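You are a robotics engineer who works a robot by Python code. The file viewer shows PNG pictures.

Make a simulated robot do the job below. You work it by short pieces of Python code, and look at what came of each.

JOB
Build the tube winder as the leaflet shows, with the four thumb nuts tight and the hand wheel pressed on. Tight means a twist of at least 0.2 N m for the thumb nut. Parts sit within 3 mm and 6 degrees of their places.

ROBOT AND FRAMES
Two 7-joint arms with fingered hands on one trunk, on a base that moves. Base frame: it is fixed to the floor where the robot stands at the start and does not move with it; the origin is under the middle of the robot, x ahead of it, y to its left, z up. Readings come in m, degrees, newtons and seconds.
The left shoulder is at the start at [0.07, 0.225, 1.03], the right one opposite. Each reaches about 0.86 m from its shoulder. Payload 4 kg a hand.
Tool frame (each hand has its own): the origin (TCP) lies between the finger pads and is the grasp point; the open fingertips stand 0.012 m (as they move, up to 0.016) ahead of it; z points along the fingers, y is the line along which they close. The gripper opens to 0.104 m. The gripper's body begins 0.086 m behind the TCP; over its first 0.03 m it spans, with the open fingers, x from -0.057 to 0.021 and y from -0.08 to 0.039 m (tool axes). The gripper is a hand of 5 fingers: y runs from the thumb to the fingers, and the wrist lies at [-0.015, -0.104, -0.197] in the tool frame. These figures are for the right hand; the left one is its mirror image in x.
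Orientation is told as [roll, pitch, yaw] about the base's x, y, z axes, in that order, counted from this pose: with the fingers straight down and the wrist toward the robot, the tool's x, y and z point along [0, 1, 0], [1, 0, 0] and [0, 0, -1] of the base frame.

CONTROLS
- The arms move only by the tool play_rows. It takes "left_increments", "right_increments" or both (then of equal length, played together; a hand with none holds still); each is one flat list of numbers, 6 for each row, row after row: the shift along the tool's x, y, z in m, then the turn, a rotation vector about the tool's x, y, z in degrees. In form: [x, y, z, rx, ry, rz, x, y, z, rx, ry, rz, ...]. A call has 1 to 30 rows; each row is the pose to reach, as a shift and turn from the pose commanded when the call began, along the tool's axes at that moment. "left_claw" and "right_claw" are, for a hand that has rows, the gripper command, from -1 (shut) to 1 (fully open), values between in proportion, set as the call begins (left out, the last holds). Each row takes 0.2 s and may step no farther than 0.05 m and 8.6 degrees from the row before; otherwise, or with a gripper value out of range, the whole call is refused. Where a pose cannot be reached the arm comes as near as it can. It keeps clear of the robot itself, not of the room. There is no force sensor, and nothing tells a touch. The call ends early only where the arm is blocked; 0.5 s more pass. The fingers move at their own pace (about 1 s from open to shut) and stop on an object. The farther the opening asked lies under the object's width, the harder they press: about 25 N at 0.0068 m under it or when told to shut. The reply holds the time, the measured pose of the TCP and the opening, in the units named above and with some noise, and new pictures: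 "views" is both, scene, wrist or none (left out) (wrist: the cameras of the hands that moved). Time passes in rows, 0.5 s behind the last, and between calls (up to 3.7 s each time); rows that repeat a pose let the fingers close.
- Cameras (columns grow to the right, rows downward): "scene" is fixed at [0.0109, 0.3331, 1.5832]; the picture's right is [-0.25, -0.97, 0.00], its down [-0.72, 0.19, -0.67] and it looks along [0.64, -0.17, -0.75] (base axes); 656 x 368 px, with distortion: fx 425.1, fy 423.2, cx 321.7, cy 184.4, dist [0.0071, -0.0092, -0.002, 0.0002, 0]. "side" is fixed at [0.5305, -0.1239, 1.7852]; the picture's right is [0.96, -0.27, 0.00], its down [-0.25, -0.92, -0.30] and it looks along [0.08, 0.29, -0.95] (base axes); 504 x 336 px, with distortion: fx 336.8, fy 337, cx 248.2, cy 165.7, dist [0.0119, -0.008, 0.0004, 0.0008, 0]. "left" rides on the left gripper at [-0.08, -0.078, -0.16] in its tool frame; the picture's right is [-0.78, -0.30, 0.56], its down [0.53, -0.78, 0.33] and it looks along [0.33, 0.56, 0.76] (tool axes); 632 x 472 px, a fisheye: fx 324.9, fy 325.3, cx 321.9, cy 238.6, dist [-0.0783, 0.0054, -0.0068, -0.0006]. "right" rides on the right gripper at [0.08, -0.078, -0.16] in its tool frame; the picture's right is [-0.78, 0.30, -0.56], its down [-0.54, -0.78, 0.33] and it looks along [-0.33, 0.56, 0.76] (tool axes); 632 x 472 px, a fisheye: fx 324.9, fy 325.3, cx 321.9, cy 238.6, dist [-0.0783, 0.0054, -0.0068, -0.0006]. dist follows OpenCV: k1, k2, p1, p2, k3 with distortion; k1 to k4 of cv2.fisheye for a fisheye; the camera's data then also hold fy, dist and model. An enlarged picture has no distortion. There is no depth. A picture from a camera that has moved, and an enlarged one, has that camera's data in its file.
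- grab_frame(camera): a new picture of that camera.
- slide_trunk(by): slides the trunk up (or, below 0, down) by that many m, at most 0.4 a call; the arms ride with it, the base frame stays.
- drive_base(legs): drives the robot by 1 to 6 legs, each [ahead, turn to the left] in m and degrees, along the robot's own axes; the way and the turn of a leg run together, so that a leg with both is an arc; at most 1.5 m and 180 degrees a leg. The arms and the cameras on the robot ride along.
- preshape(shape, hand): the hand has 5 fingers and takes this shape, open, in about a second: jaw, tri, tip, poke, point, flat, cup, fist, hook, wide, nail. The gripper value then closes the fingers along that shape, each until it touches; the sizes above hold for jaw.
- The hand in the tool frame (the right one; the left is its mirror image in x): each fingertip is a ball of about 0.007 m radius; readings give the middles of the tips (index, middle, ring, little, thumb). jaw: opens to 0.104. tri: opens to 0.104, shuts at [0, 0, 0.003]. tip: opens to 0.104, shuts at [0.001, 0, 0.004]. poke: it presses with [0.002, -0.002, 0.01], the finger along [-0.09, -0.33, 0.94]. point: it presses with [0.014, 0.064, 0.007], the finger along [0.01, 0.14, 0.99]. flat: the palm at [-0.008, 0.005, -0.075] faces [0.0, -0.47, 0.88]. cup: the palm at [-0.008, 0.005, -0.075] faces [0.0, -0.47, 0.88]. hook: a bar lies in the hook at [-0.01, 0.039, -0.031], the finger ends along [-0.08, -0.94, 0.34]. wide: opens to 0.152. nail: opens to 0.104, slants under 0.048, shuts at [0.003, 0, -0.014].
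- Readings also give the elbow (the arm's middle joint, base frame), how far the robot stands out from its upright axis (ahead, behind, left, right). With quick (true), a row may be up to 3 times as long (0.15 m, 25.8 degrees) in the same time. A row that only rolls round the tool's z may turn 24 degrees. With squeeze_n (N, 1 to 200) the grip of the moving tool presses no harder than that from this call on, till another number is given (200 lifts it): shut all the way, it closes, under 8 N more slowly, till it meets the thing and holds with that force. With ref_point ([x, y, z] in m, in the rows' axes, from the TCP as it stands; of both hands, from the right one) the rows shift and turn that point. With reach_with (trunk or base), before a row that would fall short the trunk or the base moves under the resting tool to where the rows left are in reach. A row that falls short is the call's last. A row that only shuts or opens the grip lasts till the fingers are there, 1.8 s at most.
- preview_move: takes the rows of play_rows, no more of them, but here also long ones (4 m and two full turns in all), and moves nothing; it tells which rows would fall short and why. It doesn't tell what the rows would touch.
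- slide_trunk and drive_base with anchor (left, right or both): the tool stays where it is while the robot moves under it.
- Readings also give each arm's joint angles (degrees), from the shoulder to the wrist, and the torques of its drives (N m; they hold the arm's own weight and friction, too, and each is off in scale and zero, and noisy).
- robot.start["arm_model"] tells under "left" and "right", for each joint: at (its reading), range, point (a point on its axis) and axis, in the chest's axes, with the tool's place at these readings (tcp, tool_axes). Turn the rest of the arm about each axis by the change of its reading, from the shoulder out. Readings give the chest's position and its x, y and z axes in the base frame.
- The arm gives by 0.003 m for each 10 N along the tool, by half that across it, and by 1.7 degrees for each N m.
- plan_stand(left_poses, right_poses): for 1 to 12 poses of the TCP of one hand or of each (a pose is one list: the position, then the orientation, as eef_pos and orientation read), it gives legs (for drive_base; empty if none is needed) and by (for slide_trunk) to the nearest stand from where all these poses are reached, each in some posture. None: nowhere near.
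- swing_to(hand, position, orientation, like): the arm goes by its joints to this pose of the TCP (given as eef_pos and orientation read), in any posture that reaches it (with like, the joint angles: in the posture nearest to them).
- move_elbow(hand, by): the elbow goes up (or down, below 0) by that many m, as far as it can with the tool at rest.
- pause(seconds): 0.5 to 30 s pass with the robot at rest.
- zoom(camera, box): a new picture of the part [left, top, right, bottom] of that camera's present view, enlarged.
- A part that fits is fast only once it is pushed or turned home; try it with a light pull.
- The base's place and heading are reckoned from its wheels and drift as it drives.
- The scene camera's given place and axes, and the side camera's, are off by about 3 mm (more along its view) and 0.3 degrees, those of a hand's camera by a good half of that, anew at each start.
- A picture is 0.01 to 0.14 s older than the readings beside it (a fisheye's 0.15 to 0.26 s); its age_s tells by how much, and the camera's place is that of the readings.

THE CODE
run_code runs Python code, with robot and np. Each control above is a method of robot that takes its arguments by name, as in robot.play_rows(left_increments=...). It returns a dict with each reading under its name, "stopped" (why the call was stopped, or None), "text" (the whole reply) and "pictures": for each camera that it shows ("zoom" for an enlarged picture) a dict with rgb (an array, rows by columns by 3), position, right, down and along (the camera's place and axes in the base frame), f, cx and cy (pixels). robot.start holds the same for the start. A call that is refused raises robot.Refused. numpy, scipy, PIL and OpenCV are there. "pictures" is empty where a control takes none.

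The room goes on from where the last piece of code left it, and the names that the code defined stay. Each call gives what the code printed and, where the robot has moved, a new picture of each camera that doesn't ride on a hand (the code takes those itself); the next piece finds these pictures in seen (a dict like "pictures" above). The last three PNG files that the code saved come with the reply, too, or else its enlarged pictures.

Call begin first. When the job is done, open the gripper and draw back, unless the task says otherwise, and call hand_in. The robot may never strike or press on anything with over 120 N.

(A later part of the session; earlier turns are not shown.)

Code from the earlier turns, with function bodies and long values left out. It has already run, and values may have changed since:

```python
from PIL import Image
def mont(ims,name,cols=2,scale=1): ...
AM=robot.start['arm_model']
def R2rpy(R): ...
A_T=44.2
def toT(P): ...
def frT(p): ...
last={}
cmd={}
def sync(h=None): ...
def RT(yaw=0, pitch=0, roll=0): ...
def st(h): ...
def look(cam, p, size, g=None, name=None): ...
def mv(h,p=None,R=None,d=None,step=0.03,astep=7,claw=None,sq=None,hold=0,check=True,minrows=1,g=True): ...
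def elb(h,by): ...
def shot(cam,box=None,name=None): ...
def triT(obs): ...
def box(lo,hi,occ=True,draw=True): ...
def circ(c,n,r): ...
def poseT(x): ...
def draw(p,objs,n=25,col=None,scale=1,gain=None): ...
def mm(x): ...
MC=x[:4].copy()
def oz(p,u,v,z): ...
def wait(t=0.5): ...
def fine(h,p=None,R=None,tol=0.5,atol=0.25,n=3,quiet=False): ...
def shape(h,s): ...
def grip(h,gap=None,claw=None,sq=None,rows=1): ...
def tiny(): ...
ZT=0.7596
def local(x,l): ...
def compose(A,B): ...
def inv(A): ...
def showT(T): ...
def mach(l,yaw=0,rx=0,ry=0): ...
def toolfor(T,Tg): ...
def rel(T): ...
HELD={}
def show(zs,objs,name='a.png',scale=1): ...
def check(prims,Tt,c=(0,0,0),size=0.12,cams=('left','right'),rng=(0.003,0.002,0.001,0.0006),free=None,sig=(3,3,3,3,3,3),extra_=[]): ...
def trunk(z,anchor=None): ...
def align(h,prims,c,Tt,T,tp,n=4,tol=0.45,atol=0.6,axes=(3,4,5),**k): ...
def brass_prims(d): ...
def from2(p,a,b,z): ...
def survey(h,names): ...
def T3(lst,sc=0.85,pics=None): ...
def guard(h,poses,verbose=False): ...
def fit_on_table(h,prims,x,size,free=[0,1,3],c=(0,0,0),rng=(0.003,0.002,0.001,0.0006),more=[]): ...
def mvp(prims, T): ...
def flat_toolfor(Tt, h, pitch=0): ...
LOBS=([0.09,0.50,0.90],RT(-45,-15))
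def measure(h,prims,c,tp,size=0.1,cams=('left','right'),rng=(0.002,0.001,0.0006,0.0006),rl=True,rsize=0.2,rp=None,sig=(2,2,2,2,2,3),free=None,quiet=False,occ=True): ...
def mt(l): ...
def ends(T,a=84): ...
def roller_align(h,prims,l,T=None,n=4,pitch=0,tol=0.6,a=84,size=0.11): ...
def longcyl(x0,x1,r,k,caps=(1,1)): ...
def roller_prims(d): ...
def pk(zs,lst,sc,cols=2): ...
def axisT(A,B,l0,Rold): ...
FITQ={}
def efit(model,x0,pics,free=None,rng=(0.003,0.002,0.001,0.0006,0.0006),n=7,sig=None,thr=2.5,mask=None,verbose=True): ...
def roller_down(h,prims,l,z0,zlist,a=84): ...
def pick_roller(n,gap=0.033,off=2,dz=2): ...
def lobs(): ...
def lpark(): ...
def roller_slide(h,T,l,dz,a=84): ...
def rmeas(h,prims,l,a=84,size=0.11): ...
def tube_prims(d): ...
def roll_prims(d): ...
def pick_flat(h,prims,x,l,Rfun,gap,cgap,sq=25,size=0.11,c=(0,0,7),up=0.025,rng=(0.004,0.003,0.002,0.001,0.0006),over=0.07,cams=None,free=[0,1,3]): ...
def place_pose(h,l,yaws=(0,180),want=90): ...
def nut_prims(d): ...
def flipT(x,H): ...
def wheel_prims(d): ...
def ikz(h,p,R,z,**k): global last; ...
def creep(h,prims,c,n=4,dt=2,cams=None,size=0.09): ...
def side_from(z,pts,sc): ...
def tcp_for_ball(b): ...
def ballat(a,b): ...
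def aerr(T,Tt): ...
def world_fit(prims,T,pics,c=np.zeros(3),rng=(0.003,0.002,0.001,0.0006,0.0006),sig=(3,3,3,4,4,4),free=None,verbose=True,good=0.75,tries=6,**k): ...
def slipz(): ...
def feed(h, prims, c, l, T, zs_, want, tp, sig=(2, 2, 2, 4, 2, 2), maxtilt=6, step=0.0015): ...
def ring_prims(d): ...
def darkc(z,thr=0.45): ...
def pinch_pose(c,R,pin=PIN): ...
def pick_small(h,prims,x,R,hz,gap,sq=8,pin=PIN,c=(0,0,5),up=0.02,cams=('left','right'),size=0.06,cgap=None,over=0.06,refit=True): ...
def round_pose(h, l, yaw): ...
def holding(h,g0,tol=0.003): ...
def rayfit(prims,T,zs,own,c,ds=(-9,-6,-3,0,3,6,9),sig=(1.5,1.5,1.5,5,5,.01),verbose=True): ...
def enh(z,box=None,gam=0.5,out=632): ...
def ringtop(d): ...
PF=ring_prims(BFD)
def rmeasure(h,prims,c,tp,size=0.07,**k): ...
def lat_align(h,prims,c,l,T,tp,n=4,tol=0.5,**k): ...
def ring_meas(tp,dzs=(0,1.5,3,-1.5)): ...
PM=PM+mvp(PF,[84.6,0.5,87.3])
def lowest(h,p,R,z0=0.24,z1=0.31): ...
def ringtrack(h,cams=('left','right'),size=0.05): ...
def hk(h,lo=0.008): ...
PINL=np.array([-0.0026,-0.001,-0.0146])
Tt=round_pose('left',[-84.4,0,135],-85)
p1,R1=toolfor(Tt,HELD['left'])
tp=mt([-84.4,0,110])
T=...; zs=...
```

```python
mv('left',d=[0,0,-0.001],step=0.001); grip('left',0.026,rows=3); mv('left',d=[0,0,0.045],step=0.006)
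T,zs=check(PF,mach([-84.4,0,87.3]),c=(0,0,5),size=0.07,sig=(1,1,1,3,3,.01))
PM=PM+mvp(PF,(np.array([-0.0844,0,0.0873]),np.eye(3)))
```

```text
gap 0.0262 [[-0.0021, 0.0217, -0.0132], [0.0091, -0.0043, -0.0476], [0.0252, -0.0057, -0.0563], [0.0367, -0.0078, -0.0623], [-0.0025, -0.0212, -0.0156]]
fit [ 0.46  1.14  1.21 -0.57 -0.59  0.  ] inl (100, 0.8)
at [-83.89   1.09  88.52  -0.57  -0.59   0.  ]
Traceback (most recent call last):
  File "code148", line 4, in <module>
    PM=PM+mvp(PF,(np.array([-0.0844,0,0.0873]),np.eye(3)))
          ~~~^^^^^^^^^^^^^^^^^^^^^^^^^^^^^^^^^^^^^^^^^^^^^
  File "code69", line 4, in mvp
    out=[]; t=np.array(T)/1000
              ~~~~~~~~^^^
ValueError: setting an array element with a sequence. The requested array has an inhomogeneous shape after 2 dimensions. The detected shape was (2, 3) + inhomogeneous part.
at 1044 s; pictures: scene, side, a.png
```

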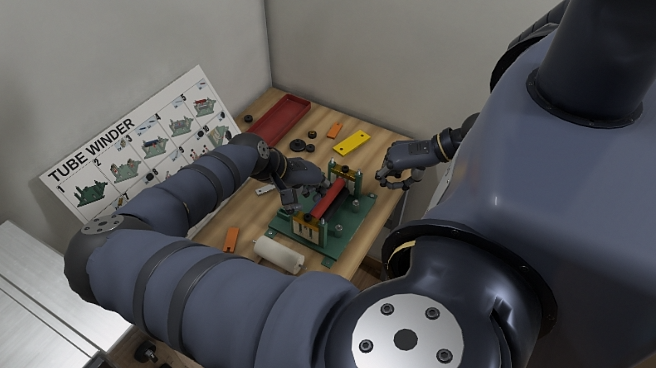

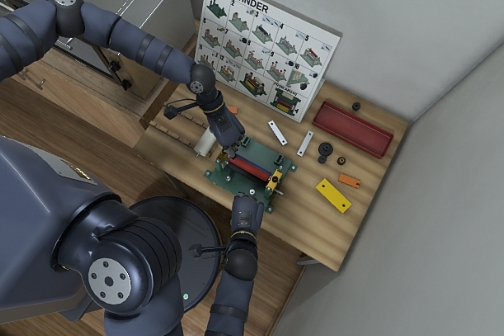

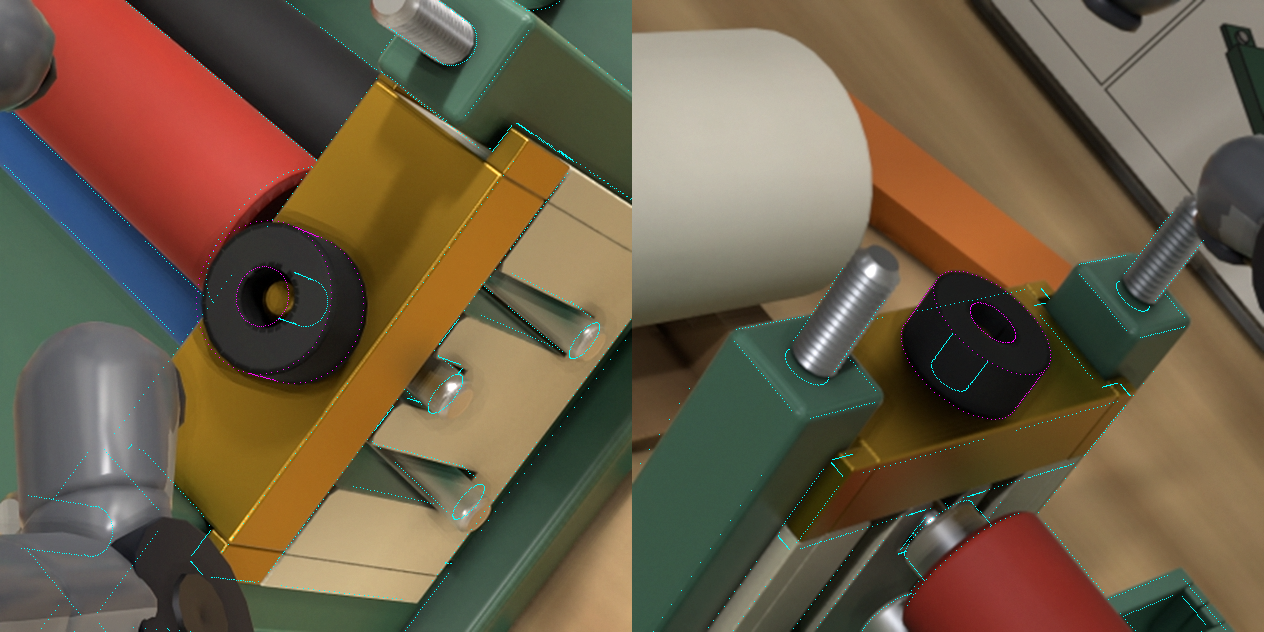

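```python
PM=PM+mvp(PF,[-84.4,0,87.3])
mv('left',d=[0,0,0.02]); mv('left',p=[0.14,0.50,0.92],R=RT(-70,-5)); mv('left',p=LOBS[0],R=LOBS[1])
mv('right',p=[0.38,0.55,0.93],R=RT(25,-10)); wait()
g=shot('right')
zs=[look('right',p,s,g) for p,s in(([0.20,0.82,0.81],0.13),([0.31,0.83,0.85],0.15),([0.319,0.717,0.763],0.12),([0.416,0.728,0.763],0.12))]
mont([z for z in zs if z is not None],'a.png'); Image.fromarray(g['rgb']).save('b.png')
```

```text
at 1051 s; pictures: scene, side, a.png, b.png
```

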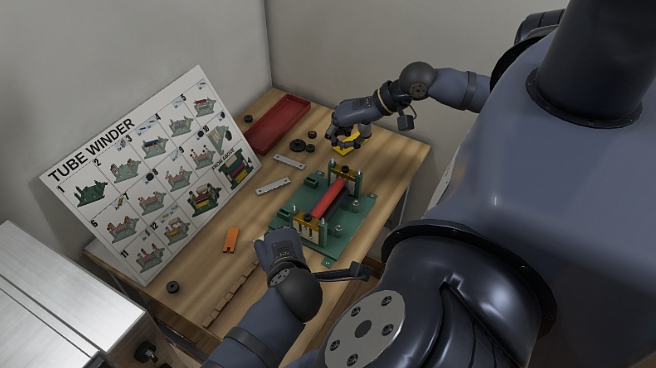

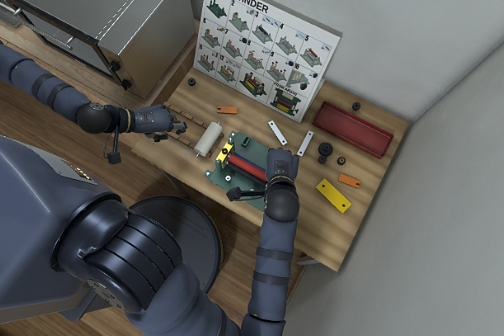

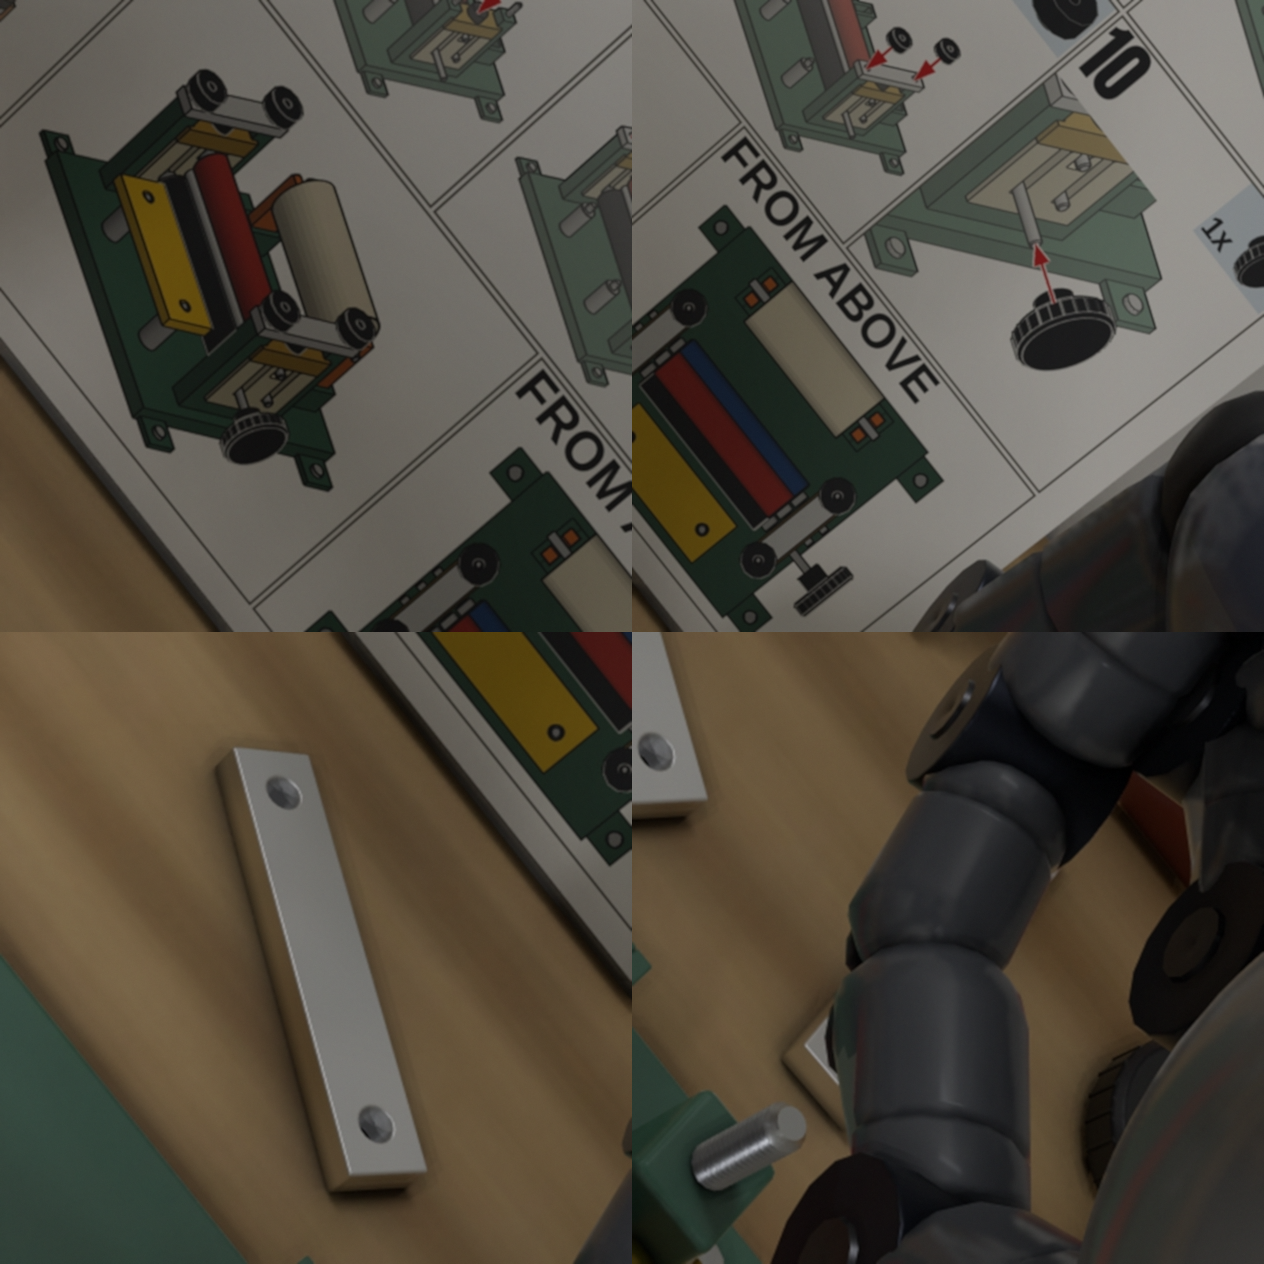

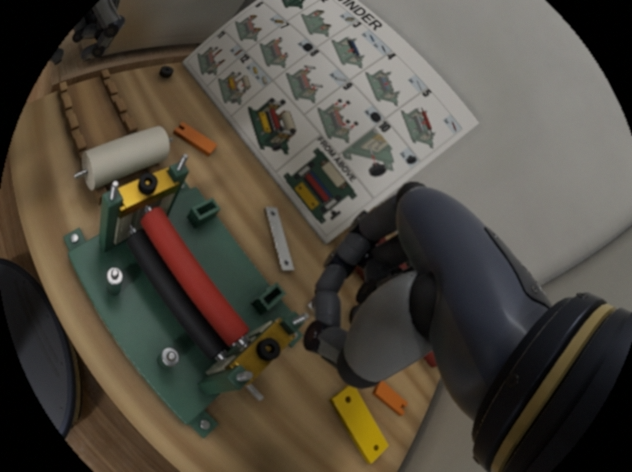

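```python
def bar_prims(d):
    L,W,H,s,r=np.array(d)/1000
    return [box([-L/2,-W/2,0],[L/2,W/2,H]),circ([s,0,H],[0,0,1],r),circ([-s,0,H],[0,0,1],r)]
zb=zs[2]; A=oz(zb,283,792,ZT+0.008); B=oz(zb,375,1124,ZT+0.008); print(A,B,np.linalg.norm(A-B))
zl=look('left',(A+B)/2,0.12)
x=np.r_[(A+B)[:2]*500,ZT*1000,np.degrees(np.arctan2(*(B-A)[1::-1])),90,15,8,36,3.4]
x=efit(lambda x,p:(bar_prims(x[4:]),poseT(mm(x[:4]))),x,[zb,zl],free=[0,1,3,4,5,6,7,8],rng=(0.003,0.002,0.001,0.0006,0.0006),n=12)
show([zb,zl],[(bar_prims(x[4:]),poseT(mm(x[:4])))])
```

```text
[0.2889 0.7301 0.7676] [0.3518 0.6944 0.7676] 0.07231749807725758
fit [320.69 711.43 759.6  -29.3   91.82  17.75   8.45  35.94   3.58] n 336 inl 0.92
at 1051 s; pictures: a.png
```

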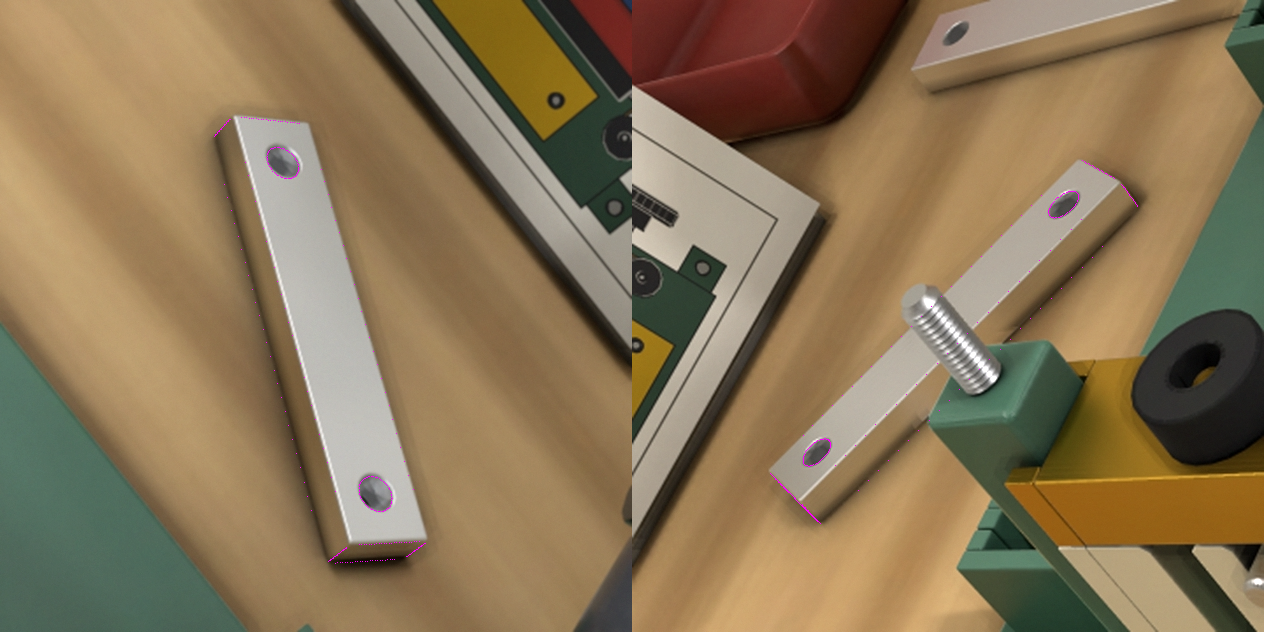

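```python
BD=[92,18,8,36,3.5]; PBAR=bar_prims(BD); B2=x[:4].copy()
zl=look('left',[0.416,0.728,0.765],0.13)
B1=efit(lambda x,p:(PBAR,poseT(mm(x))),[414,723,ZT*1000,88],[zl],free=[0,1,3],rng=(0.008,0.006,0.004,0.002,0.001,0.0006),n=12,sig=[6,6,1,8])
show([zl],[(PBAR,poseT(mm(B1)))],'b.png')
shape('right','tri'); grip('right',0.034)
mv('right',p=[0.415,0.66,0.90],R=RT(70,-3)); mv('right',p=local(B1,[0,0,80]),R=RT(B1[3],-3))
B1,z=fit_on_table('right',PBAR,B1,0.11,c=(0,0,5),rng=(0.004,0.003,0.002,0.001,0.0006)); show([z],[(PBAR,poseT(mm(B1)))]); print(st('right'))
```

```text
fit [416.34 724.58 759.6   92.28] n 162 inl 0.91
tri 0.0972 [[0.0079, 0.0552, 0.0034], [-0.0081, 0.0566, 0.0041], [-0.025, -0.007, -0.0568], [-0.0354, -0.009, -0.0637], [-0.0007, -0.0561, 0.0024]] []
gap 0.0356 [[0.0084, 0.0254, 0.0042], [-0.0092, 0.0237, 0.0045], [-0.0251, -0.0075, -0.0549], [-0.0355, -0.0091, -0.062], [-0.0001, -0.0258, 0.0027]]
elbow [0.555 0.188 1.079] [] None
fit [415.59 725.11 759.6   92.13] n 50 inl 0.74
r T=[0.4184 0.7291 0.8369] o=[ 0.  -2.7 92. ] dev=[ 2.   4.6 -2.7] [ 0.  -0.3 -0.3] gap=0.0347 q=[50.6, 26.5, -30.7, 28.1, 79.8, -87.2, -110.1] elb=[0.46 0.46 1.12]
at 1064 s; pictures: scene, side, b.png, a.png
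```

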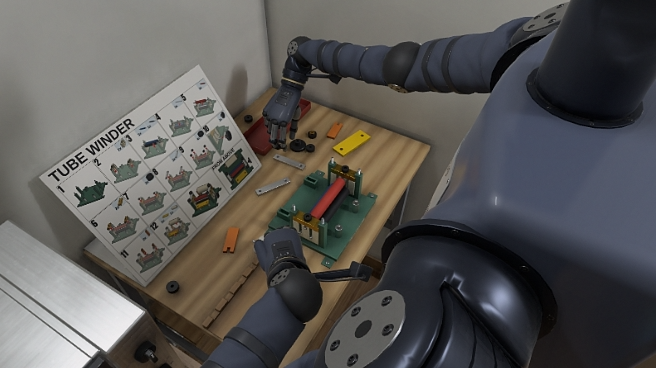

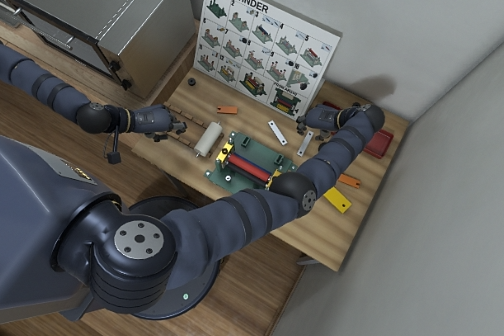

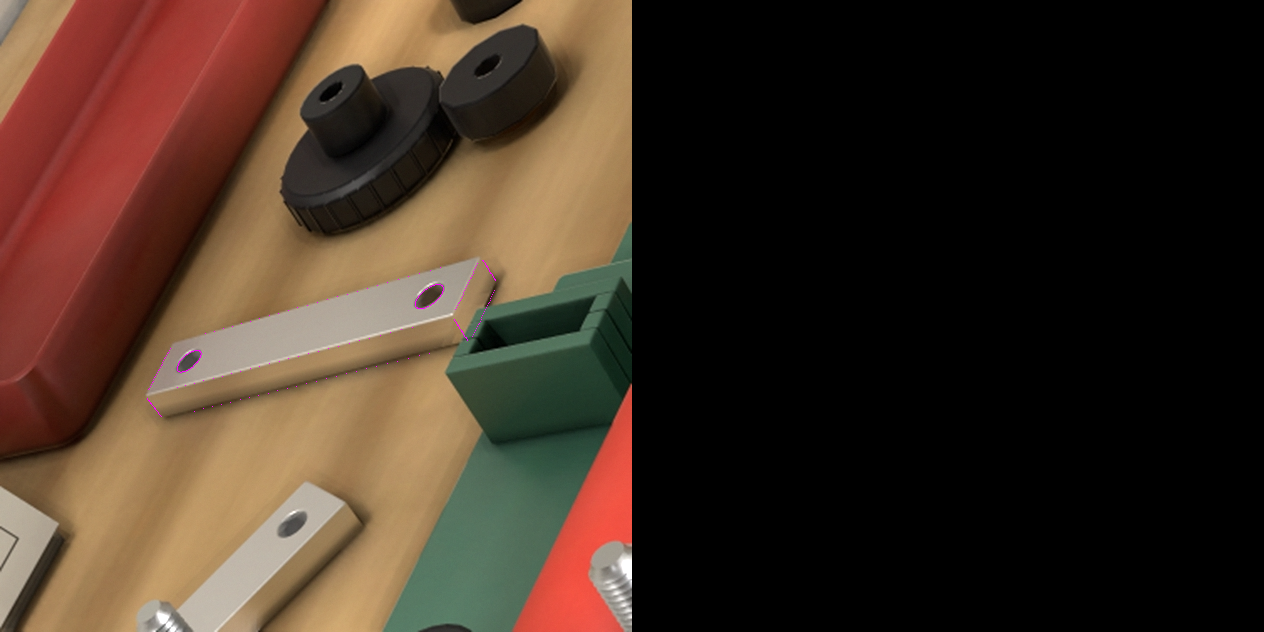

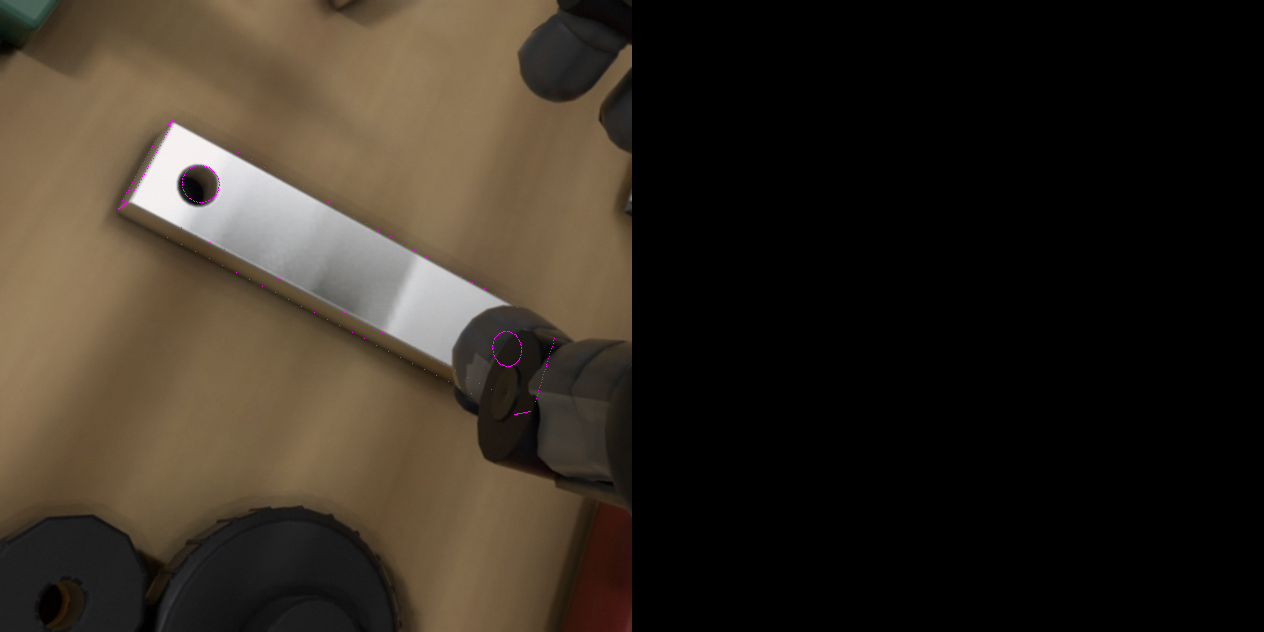

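```python
print(AM['right']['range'])
trunk(1.20,'both'); sync(); print(st('right')); print(st('left'))
R=RT(B1[3],-3); p=local(B1,[0,0,12.6])
mv('right',p=p+[0,0,0.03],R=R,step=0.015); fine('right',p+[0,0,0.016],R,n=3,tol=0.7,atol=0.5)
B1,z=fit_on_table('right',PBAR,B1,0.11,c=(0,0,5),rng=(0.002,0.001,0.0006)); p=local(B1,[0,0,12.6])
mv('right',p=p,step=0.004); wait(); a=shot('right'); print(np.round((toT(a['tool'][0])-p)*1000,1),st('right'))
mont([look('right',p,0.1),look('left',p,0.1)],'a.png')
```

```text
[[-66.0, 170.0], [-23.0, 147.0], [-147.0, 147.0], [2.0, 144.0], [-164.0, 164.0], [-115.0, 115.0], [-172.0, 172.0]]
trunk 1.199 [] None
r T=[0.4175 0.728  0.8371] o=[ 0.  -2.7 91.9] dev=[0. 0. 0.] [0. 0. 0.] gap=0.0347 q=[49.2, 34.3, -28.5, 51.1, 83.0, -95.6, -93.0] elb=[0.5  0.44 1.03]
l T=[0.0896 0.4993 0.8998] o=[  0.2 -14.7 -45.1] dev=[0. 0. 0.] [0. 0. 0.] gap=0.0262 q=[51.1, 41.7, -89.2, 142.6, 8.6, -68.1, 60.5] elb=[-0.34  0.44  1.04]
fine r [0.4156 0.7251 0.7882] [ 0.4 -1.7 -0.1] [0.13 0.21 0.16]
fit [415.4  725.15 759.6   92.51] n 54 inl 0.72
[0.2 0.6 1. ] r T=[0.415  0.7263 0.7735] o=[-0.3 -3.  92.3] dev=[-0.4  1.1  1.3] [0.3 0.  0.2] gap=0.0355 q=[47.8, 30.3, -29.3, 40.6, 80.9, -90.6, -102.3] elb=[0.48 0.44 1.02]
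at 1075 s; pictures: scene, side, a.png
```

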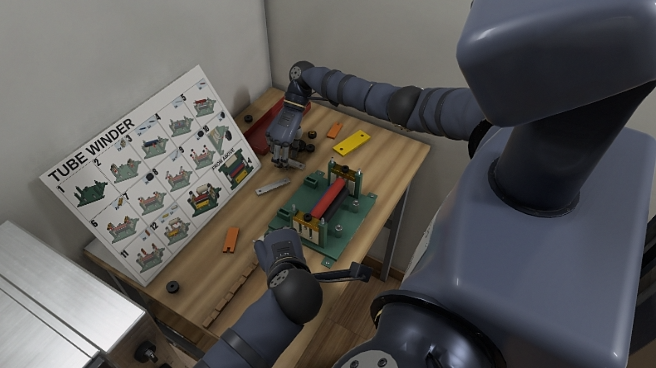

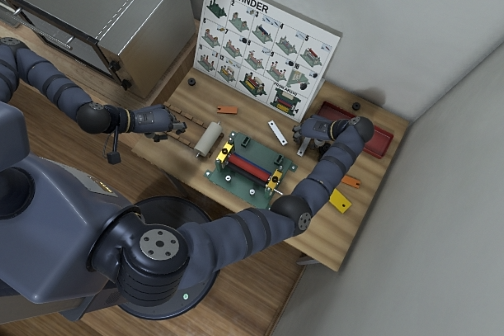

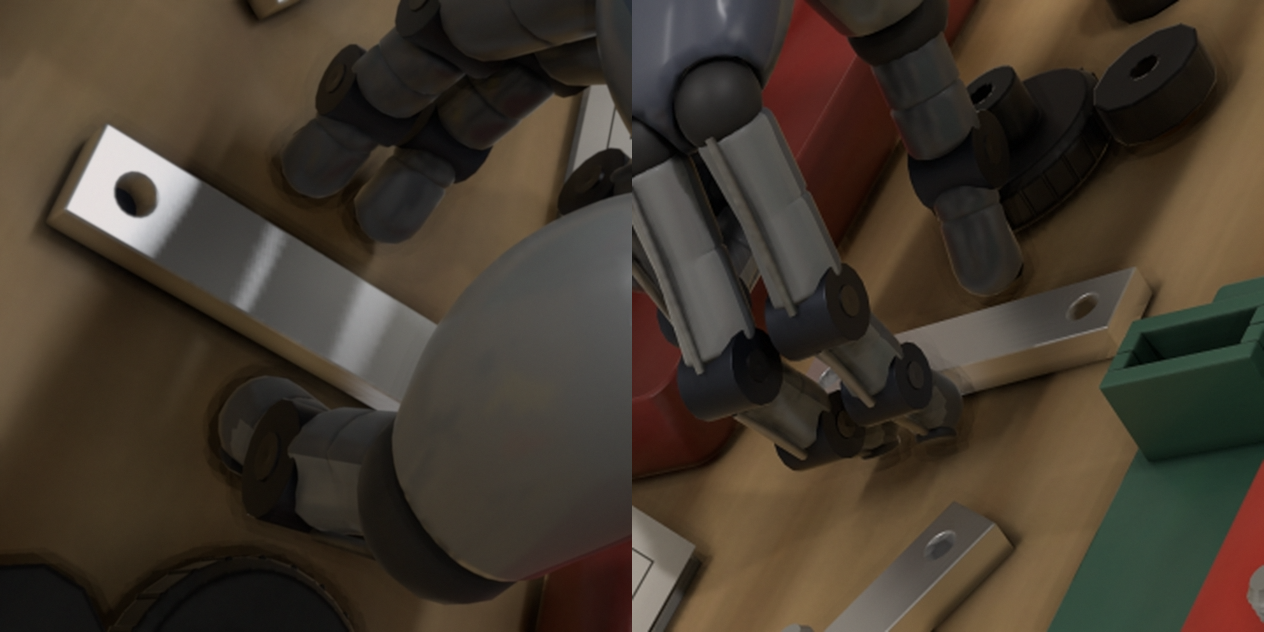

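```python
grip('right',claw=-1,sq=10,rows=4); mv('right',d=[0,0,0.010],step=0.003); wait()
HELD['right']=compose(inv(a['tool']),poseT(mm(B1)))
def track(h,prims,c,size,cams=('left','right'),sig=(1.5,1.5,1.5,3,3,3),rng=(0.002,0.001,0.0006,0.0005),tries=1):
    P,R=compose(cmd[h],HELD[h]); tp=toT(P+R@(np.array(c)/1000)); zs=[z for z in (look(k,tp,size) for k in cams) if z is not None]
    tool=[z for z in zs if z['cam']==h][0]['tool']; T=world_fit(prims,compose(tool,HELD[h]),zs,c=np.array(c)/1000,rng=rng,sig=sig,tries=tries,verbose=False,n=12,thr=1.5)
    HELD[h]=compose(inv(tool),T); print(np.round(HELD[h][0]*1000,1),showT(T),FITQ,last[h+'_finger_gap']); return T,zs
T,zs=track('right',PBAR,(0,0,4),0.11); wait(4); T,zs=track('right',PBAR,(0,0,4),0.11); print(last['right_fingertips'])
show(zs,[(PBAR,T)])
```

```text
gap 0.0124 [[0.0074, 0.0107, 0.0043], [-0.0096, 0.0105, 0.0039], [-0.0249, -0.0071, -0.0615], [-0.0358, -0.0071, -0.0686], [-0.0003, -0.0174, 0.0029]]
[ 1.  -1.1 13.8] (array([416.3, 724. , 767.7]), array([ 0.47, -1.26, 93.75])) {'n': 101, 'f': 0.71} 0.011
[ 2.  -0.6 13.6] (array([415.8, 722.9, 768. ]), array([ 0.19, -0.72, 94.38])) {'n': 56, 'f': 0.65} 0.0
[[0.0082, 0.0018, 0.0045], [-0.0087, 0.0017, 0.0029], [-0.0255, -0.0044, -0.0654], [-0.0373, -0.0044, -0.0696], [0.0001, -0.0047, 0.0021]]
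at 1082 s; pictures: scene, side, a.png
```

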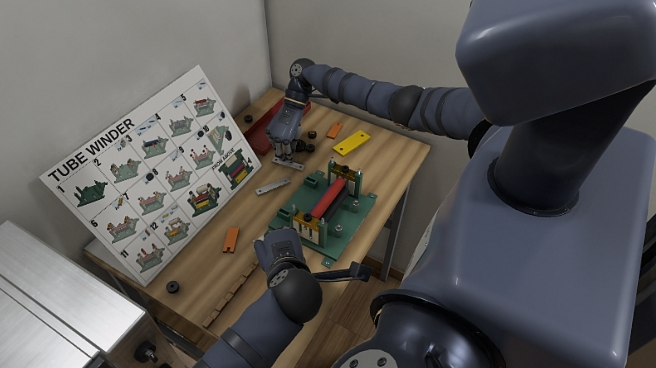

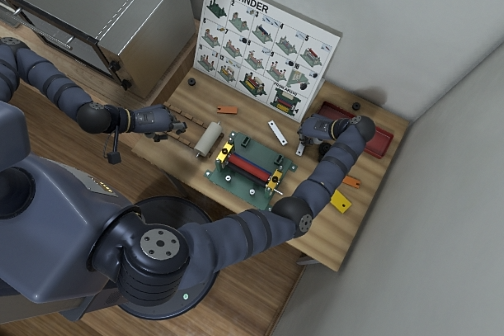

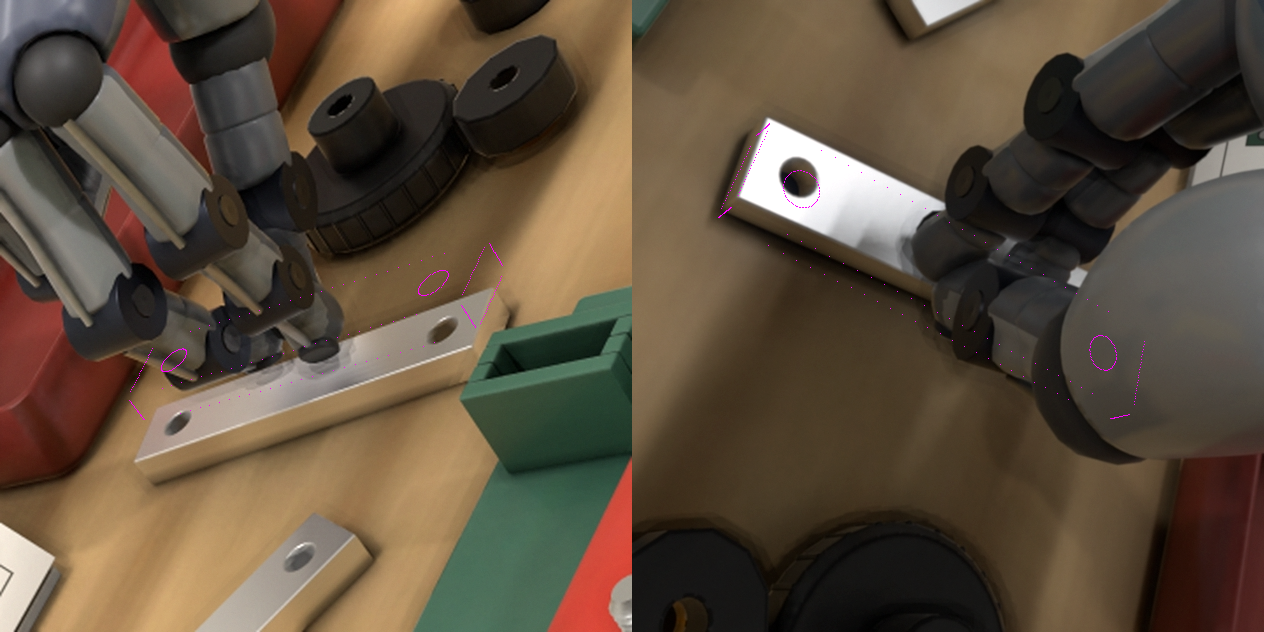

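```python
mv('right',d=[0,0,0.03],step=0.01); shape('right','nail'); grip('right',0.030)
zz=[look(k,local(B1,[0,0,4]),0.12) for k in('left','right')]
B1=efit(lambda x,p:(PBAR,poseT(mm(x))),B1,zz,free=[0,1,3],rng=(0.005,0.004,0.003,0.002,0.001,0.0006),n=12)
PINR=np.array([0.0026,-0.001,-0.0146])
def nail_pick(h,prims,x,R,l,sq=5,up=0.01,gap=None):
    pin=PINR if h=='right' else PINL
    p=pinch_pose(local(x,l),R,pin)
    mv(h,p=p+[0,0,0.016],R=R,step=0.012); fine(h,p+[0,0,0.016],R,n=3,tol=0.6,atol=0.5)
    mv(h,p=p,step=0.004); wait(); a=shot(h); e=(toT(a['tool'][0])-p)*1000; print('down',np.round(e,1))
    if e[2]>0.8:
        mv(h,d=[0,0,-e[2]/1000]); wait(); a=shot(h); print('down',np.round((toT(a['tool'][0])-p)*1000,1))
    grip(h,claw=-1,sq=sq,rows=4); mv(h,d=[0,0,up],step=0.003); wait()
    HELD[h]=compose(inv(a['tool']),poseT(mm(x)))
R=RT(B1[3]); nail_pick('right',PBAR,B1,R,[0,0,10.5],sq=6)
for i in range(3):
    T,zs=track('right',PBAR,(0,0,4),0.11); print(last['right_fingertips'][0],last['right_fingertips'][4])
    if i<2: wait(5)
show(zs,[(PBAR,T)])
```

```text
nail 0.0938 [[0.0021, 0.053, 0.004], [-0.0095, -0.0041, -0.0461], [-0.025, -0.0066, -0.0589], [-0.0354, -0.0099, -0.0646], [-0.0006, -0.0564, 0.0018]] []
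gap 0.0302 [[0.0028, 0.0216, -0.0147], [-0.008, -0.0037, -0.0471], [-0.0248, -0.0075, -0.0547], [-0.0365, -0.0081, -0.0619], [0.0015, -0.0234, -0.0157]]
fit [414.43 723.41 759.6   87.79] n 135 inl 0.61
fine r [0.4135 0.726  0.7715] [-0.1  0.4 -0.2] [-0.02 -0.34 -0.15]
down [1.  0.9 3.5]
down [ 1.4  0.  -2.4]
gap 0.0136 [[0.0041, 0.0141, -0.0126], [-0.0074, -0.0041, -0.0569], [-0.0249, -0.0062, -0.0639], [-0.0364, -0.0073, -0.0688], [0.0023, -0.0165, -0.0155]]
[ 2.3  0.7 -6.2] (array([413.3, 724.1, 768.7]), array([ 4.42, -1.25, 87.95])) {'n': 57, 'f': 0.7} 0.0131
[0.0041, 0.0141, -0.0126] [0.0025, -0.0143, -0.0155]
[ 1.9  0.6 -5.9] (array([413.3, 724.5, 768.3]), array([ 3.32, -2.69, 87.99])) {'n': 70, 'f': 0.75} 0.0131
[0.0026, 0.0129, -0.0144] [0.0025, -0.0143, -0.0155]
[ 1.8  0.5 -5.7] (array([413.5, 724.6, 768.1]), array([ 4.11, -2.99, 88.45])) {'n': 75, 'f': 0.71} 0.0131
[0.0026, 0.0129, -0.0144] [0.0025, -0.0143, -0.0155]
at 1105 s; pictures: scene, side, a.png
```

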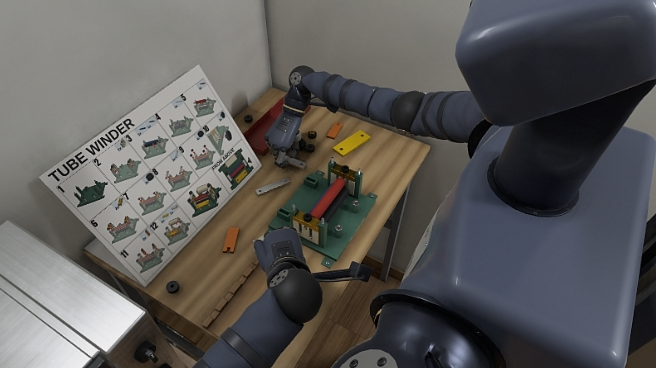

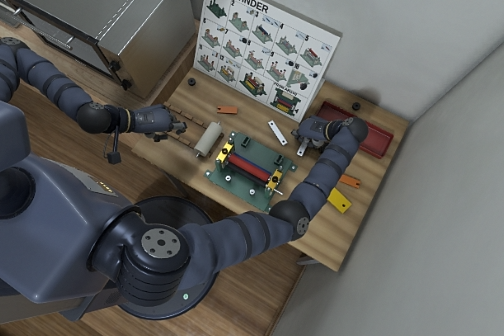

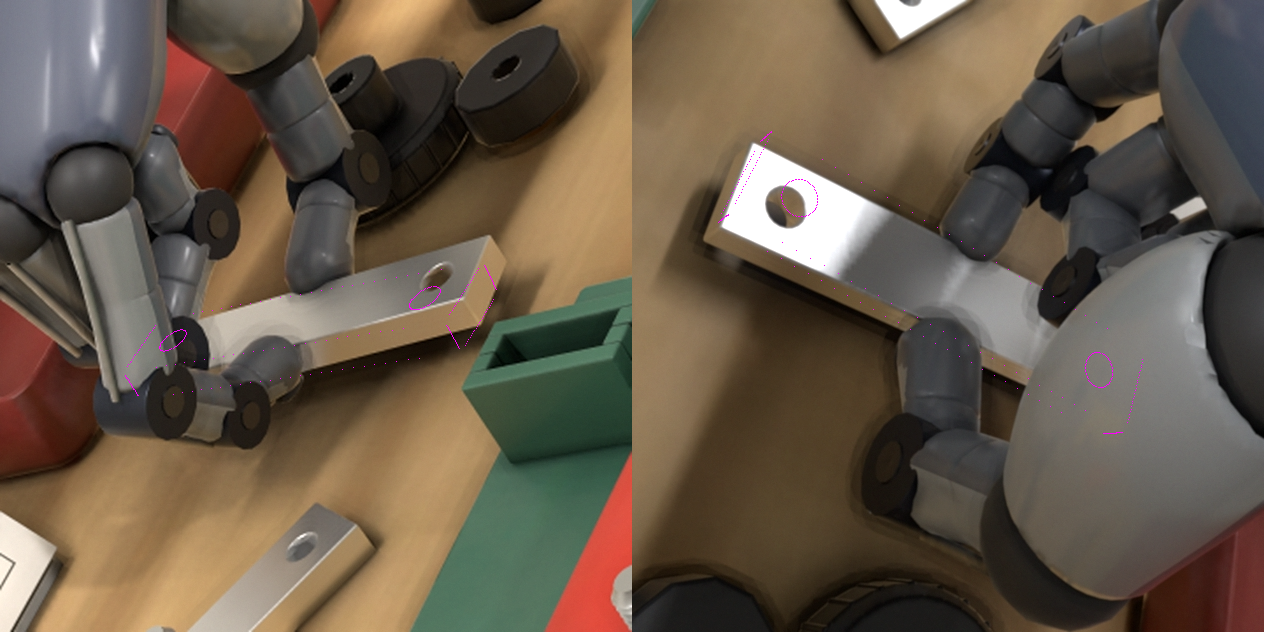

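```python
T,zs=track('right',PBAR,(0,0,4),0.12,sig=(2,2,2,6,8,6),rng=(0.004,0.003,0.002,0.001,0.0006),tries=10)
show(zs,[(PBAR,T)])
```

```text
[ 4.2 -0.9 -5.8] (array([414.7, 722.1, 768.2]), array([-2.17, -0.52, 93.23])) {'n': 170, 'f': 0.8} 0.0131
at 1105 s; pictures: a.png
```

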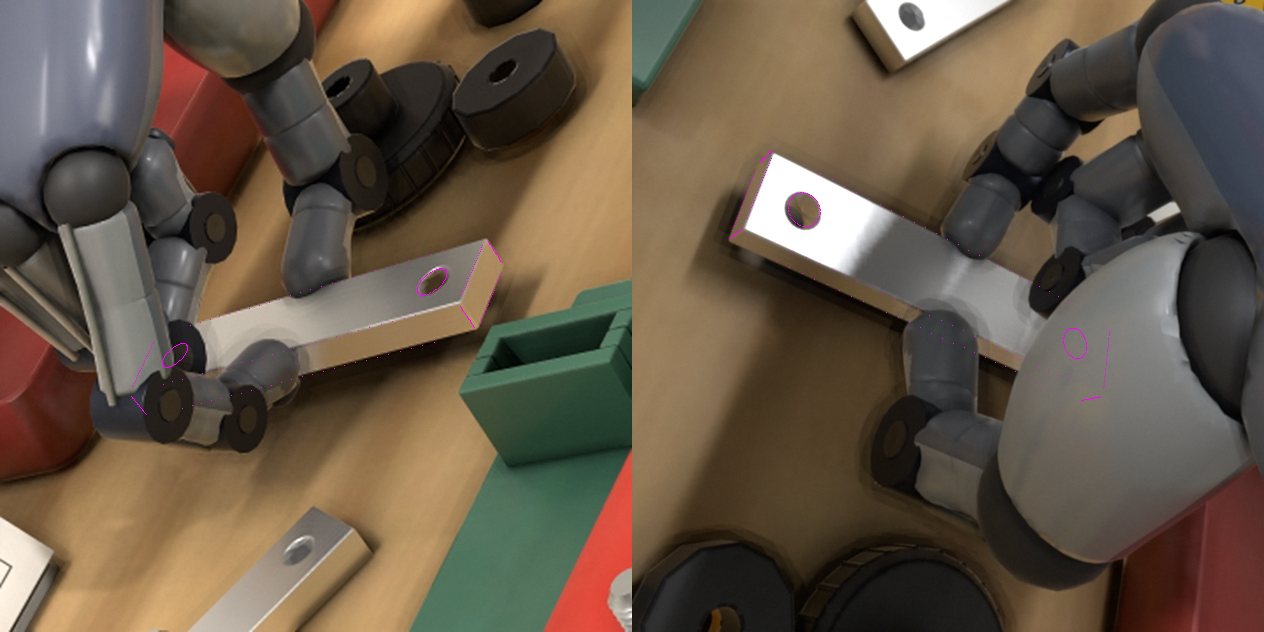

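```python
P,Rr=zs[1]['tool']
for nm,l,r in(('mid DIP',(186,345),(1053-632,282)),('idx DIP',(245,420),(1010-632-20,165))):
    X,e=triT([(zs[0],*l),(zs[1],*r)]); print(nm,np.round(Rr.T@(frT(X)-P)*1000,1),e)
g0=last['right_finger_gap']
mv('right',d=[0,0,0.03],step=0.006); holding('right',g0)
Tt=place_pose('right',[84,0,128],yaws=(90,-90),want=90); p1,R1=toolfor(Tt,HELD['right']); print(p1,R2rpy(R1)-[0,0,A_T])
mv('right',p=[0.412,0.70,p1[2]],step=0.008); holding('right',g0)
mv('right',p=p1,R=R1,step=0.012); holding('right',g0)
T,zs=measure('right',PBAR,(0,0,4),mt([84,0,130]),size=0.12,rng=(0.003,0.002,0.001,0.0006),sig=(2,2,2,3,4,3)); print(np.round(rel(T),2),HELD['right'][0]*1000)
show(zs,[(PBAR,T),(PM,poseT(mm(MC)))]); print(st('right'))
```

```text
mid DIP [-17.4   9.4 -21. ] [0.7, 0.7]
idx DIP [  5.6  29.4 -14.8] [1.1, 1.1]
[0.3935 0.5485 0.8822] [ 0.7397 -1.8232 84.8074]
elbow [0.573 0.275 1.001] [] None
fit [-0.18 -1.   -0.15  1.1   0.91 -0.57] inl (74, 0.76)
[ 86.71   0.67 128.14   0.5    1.16  89.62] [ 4.3963 -1.8117 -5.6696]
r T=[0.395  0.5507 0.8816] o=[ 0.8 -1.3 85.1] dev=[ 1.5  2.3 -0.6] [-0.1 -0.5  0.3] gap=0.0132 q=[8.7, 52.1, -4.2, 108.3, 90.9, -90.9, -63.1] elb=[0.57 0.26 1.  ]
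at 1116 s; pictures: scene, side, a.png
```

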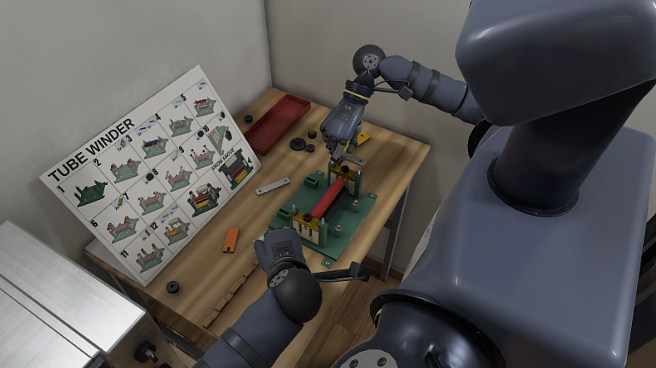

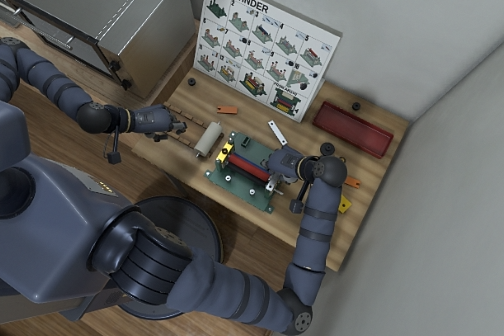

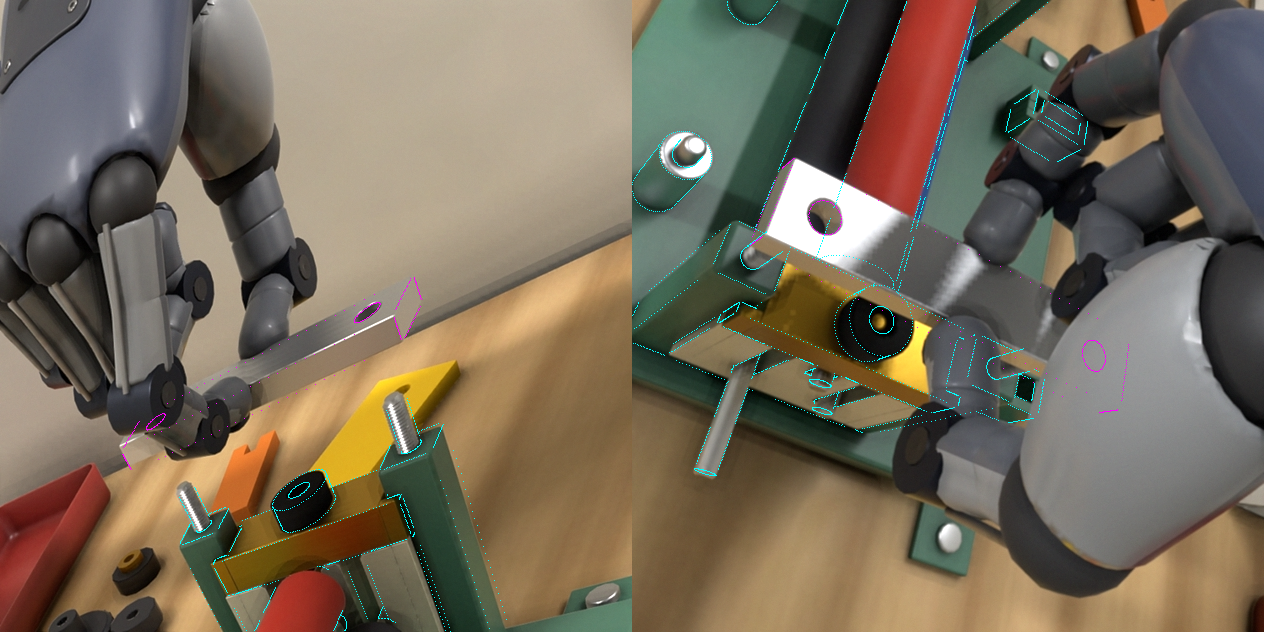

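```python
mv('left',p=[0.20,0.50,0.93],R=RT(-50,-10))
Tt=place_pose('right',[84,0,116],yaws=(90,-90),want=90)
T,zs=align('right',PBAR,(0,0,4),Tt,T,mt([84,0,116]),n=4,tol=0.5,atol=0.7,axes=(4,5),size=0.11,rng=(0.003,0.002,0.001,0.0006),sig=(2,2,2,3,3,3)); print(FITQ)
show(zs,[(PBAR,T),(PM,poseT(mm(MC)))]); print(st('right'))
```

```text
GUARD ('elbow', 'oven', array([-0.303,  0.462,  1.033])) ('elbow', 'oven', array([-0.205,  0.509,  1.036]))
Traceback (most recent call last):
  File "code157", line 2, in <module>
    mv('left',p=[0.20,0.50,0.93],R=RT(-50,-10))
    ~~^^^^^^^^^^^^^^^^^^^^^^^^^^^^^^^^^^^^^^^^^
  File "code17", line 32, in mv
    return play(h,ps,claw,sq,check,g=g)
  File "code24", line 8, in play
    if m: print('GUARD',m[0],m[-1]); raise Stop('guard')
                                     ^^^^^^^^^^^^^^^^^^^
Stop: guard
at 1116 s; pictures: none, as the robot has not moved
```

```python
elb('left',0.1); print(st('left'))
mv('left',p=[0.19,0.49,0.93],R=RT(-45,-10))
Tt=place_pose('right',[84,0,116],yaws=(90,-90),want=90)
T,zs=align('right',PBAR,(0,0,4),Tt,T,mt([84,0,116]),n=4,tol=0.5,atol=0.7,axes=(4,5),size=0.11,rng=(0.003,0.002,0.001,0.0006),sig=(2,2,2,3,3,3)); print(FITQ)
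show(zs,[(PBAR,T),(PM,poseT(mm(MC)))]); print(st('right'))
```

```text
elbow [-0.316  0.503  1.136] [] None
l T=[0.087  0.4997 0.8991] o=[  0.1 -14.7 -45.1] dev=[-2.6  0.4 -0.7] [-0.1 -0.1 -0. ] gap=0.0262 q=[78.6, 36.9, -116.2, 142.6, 4.4, -65.4, 85.4] elb=[-0.32  0.5   1.14]
err [-2.32 -0.59  1.02 -0.41 -1.83  0.44]
err [-1.04 -0.44 -1.69 -0.7   2.54  0.43]
err [ 0.48 -0.2   0.74 -0.81  0.48  0.16]
{'n': 80, 'f': 0.79}
r T=[0.3956 0.5488 0.8708] o=[-0.8 -2.2 84.7] dev=[ 1.5 -0.1 -0.1] [-0.3 -0.4  0.3] gap=0.0132 q=[5.6, 51.6, -2.9, 108.5, 90.1, -88.2, -65.4] elb=[0.57 0.26 1.  ]
at 1122 s; pictures: scene, side, a.png
```

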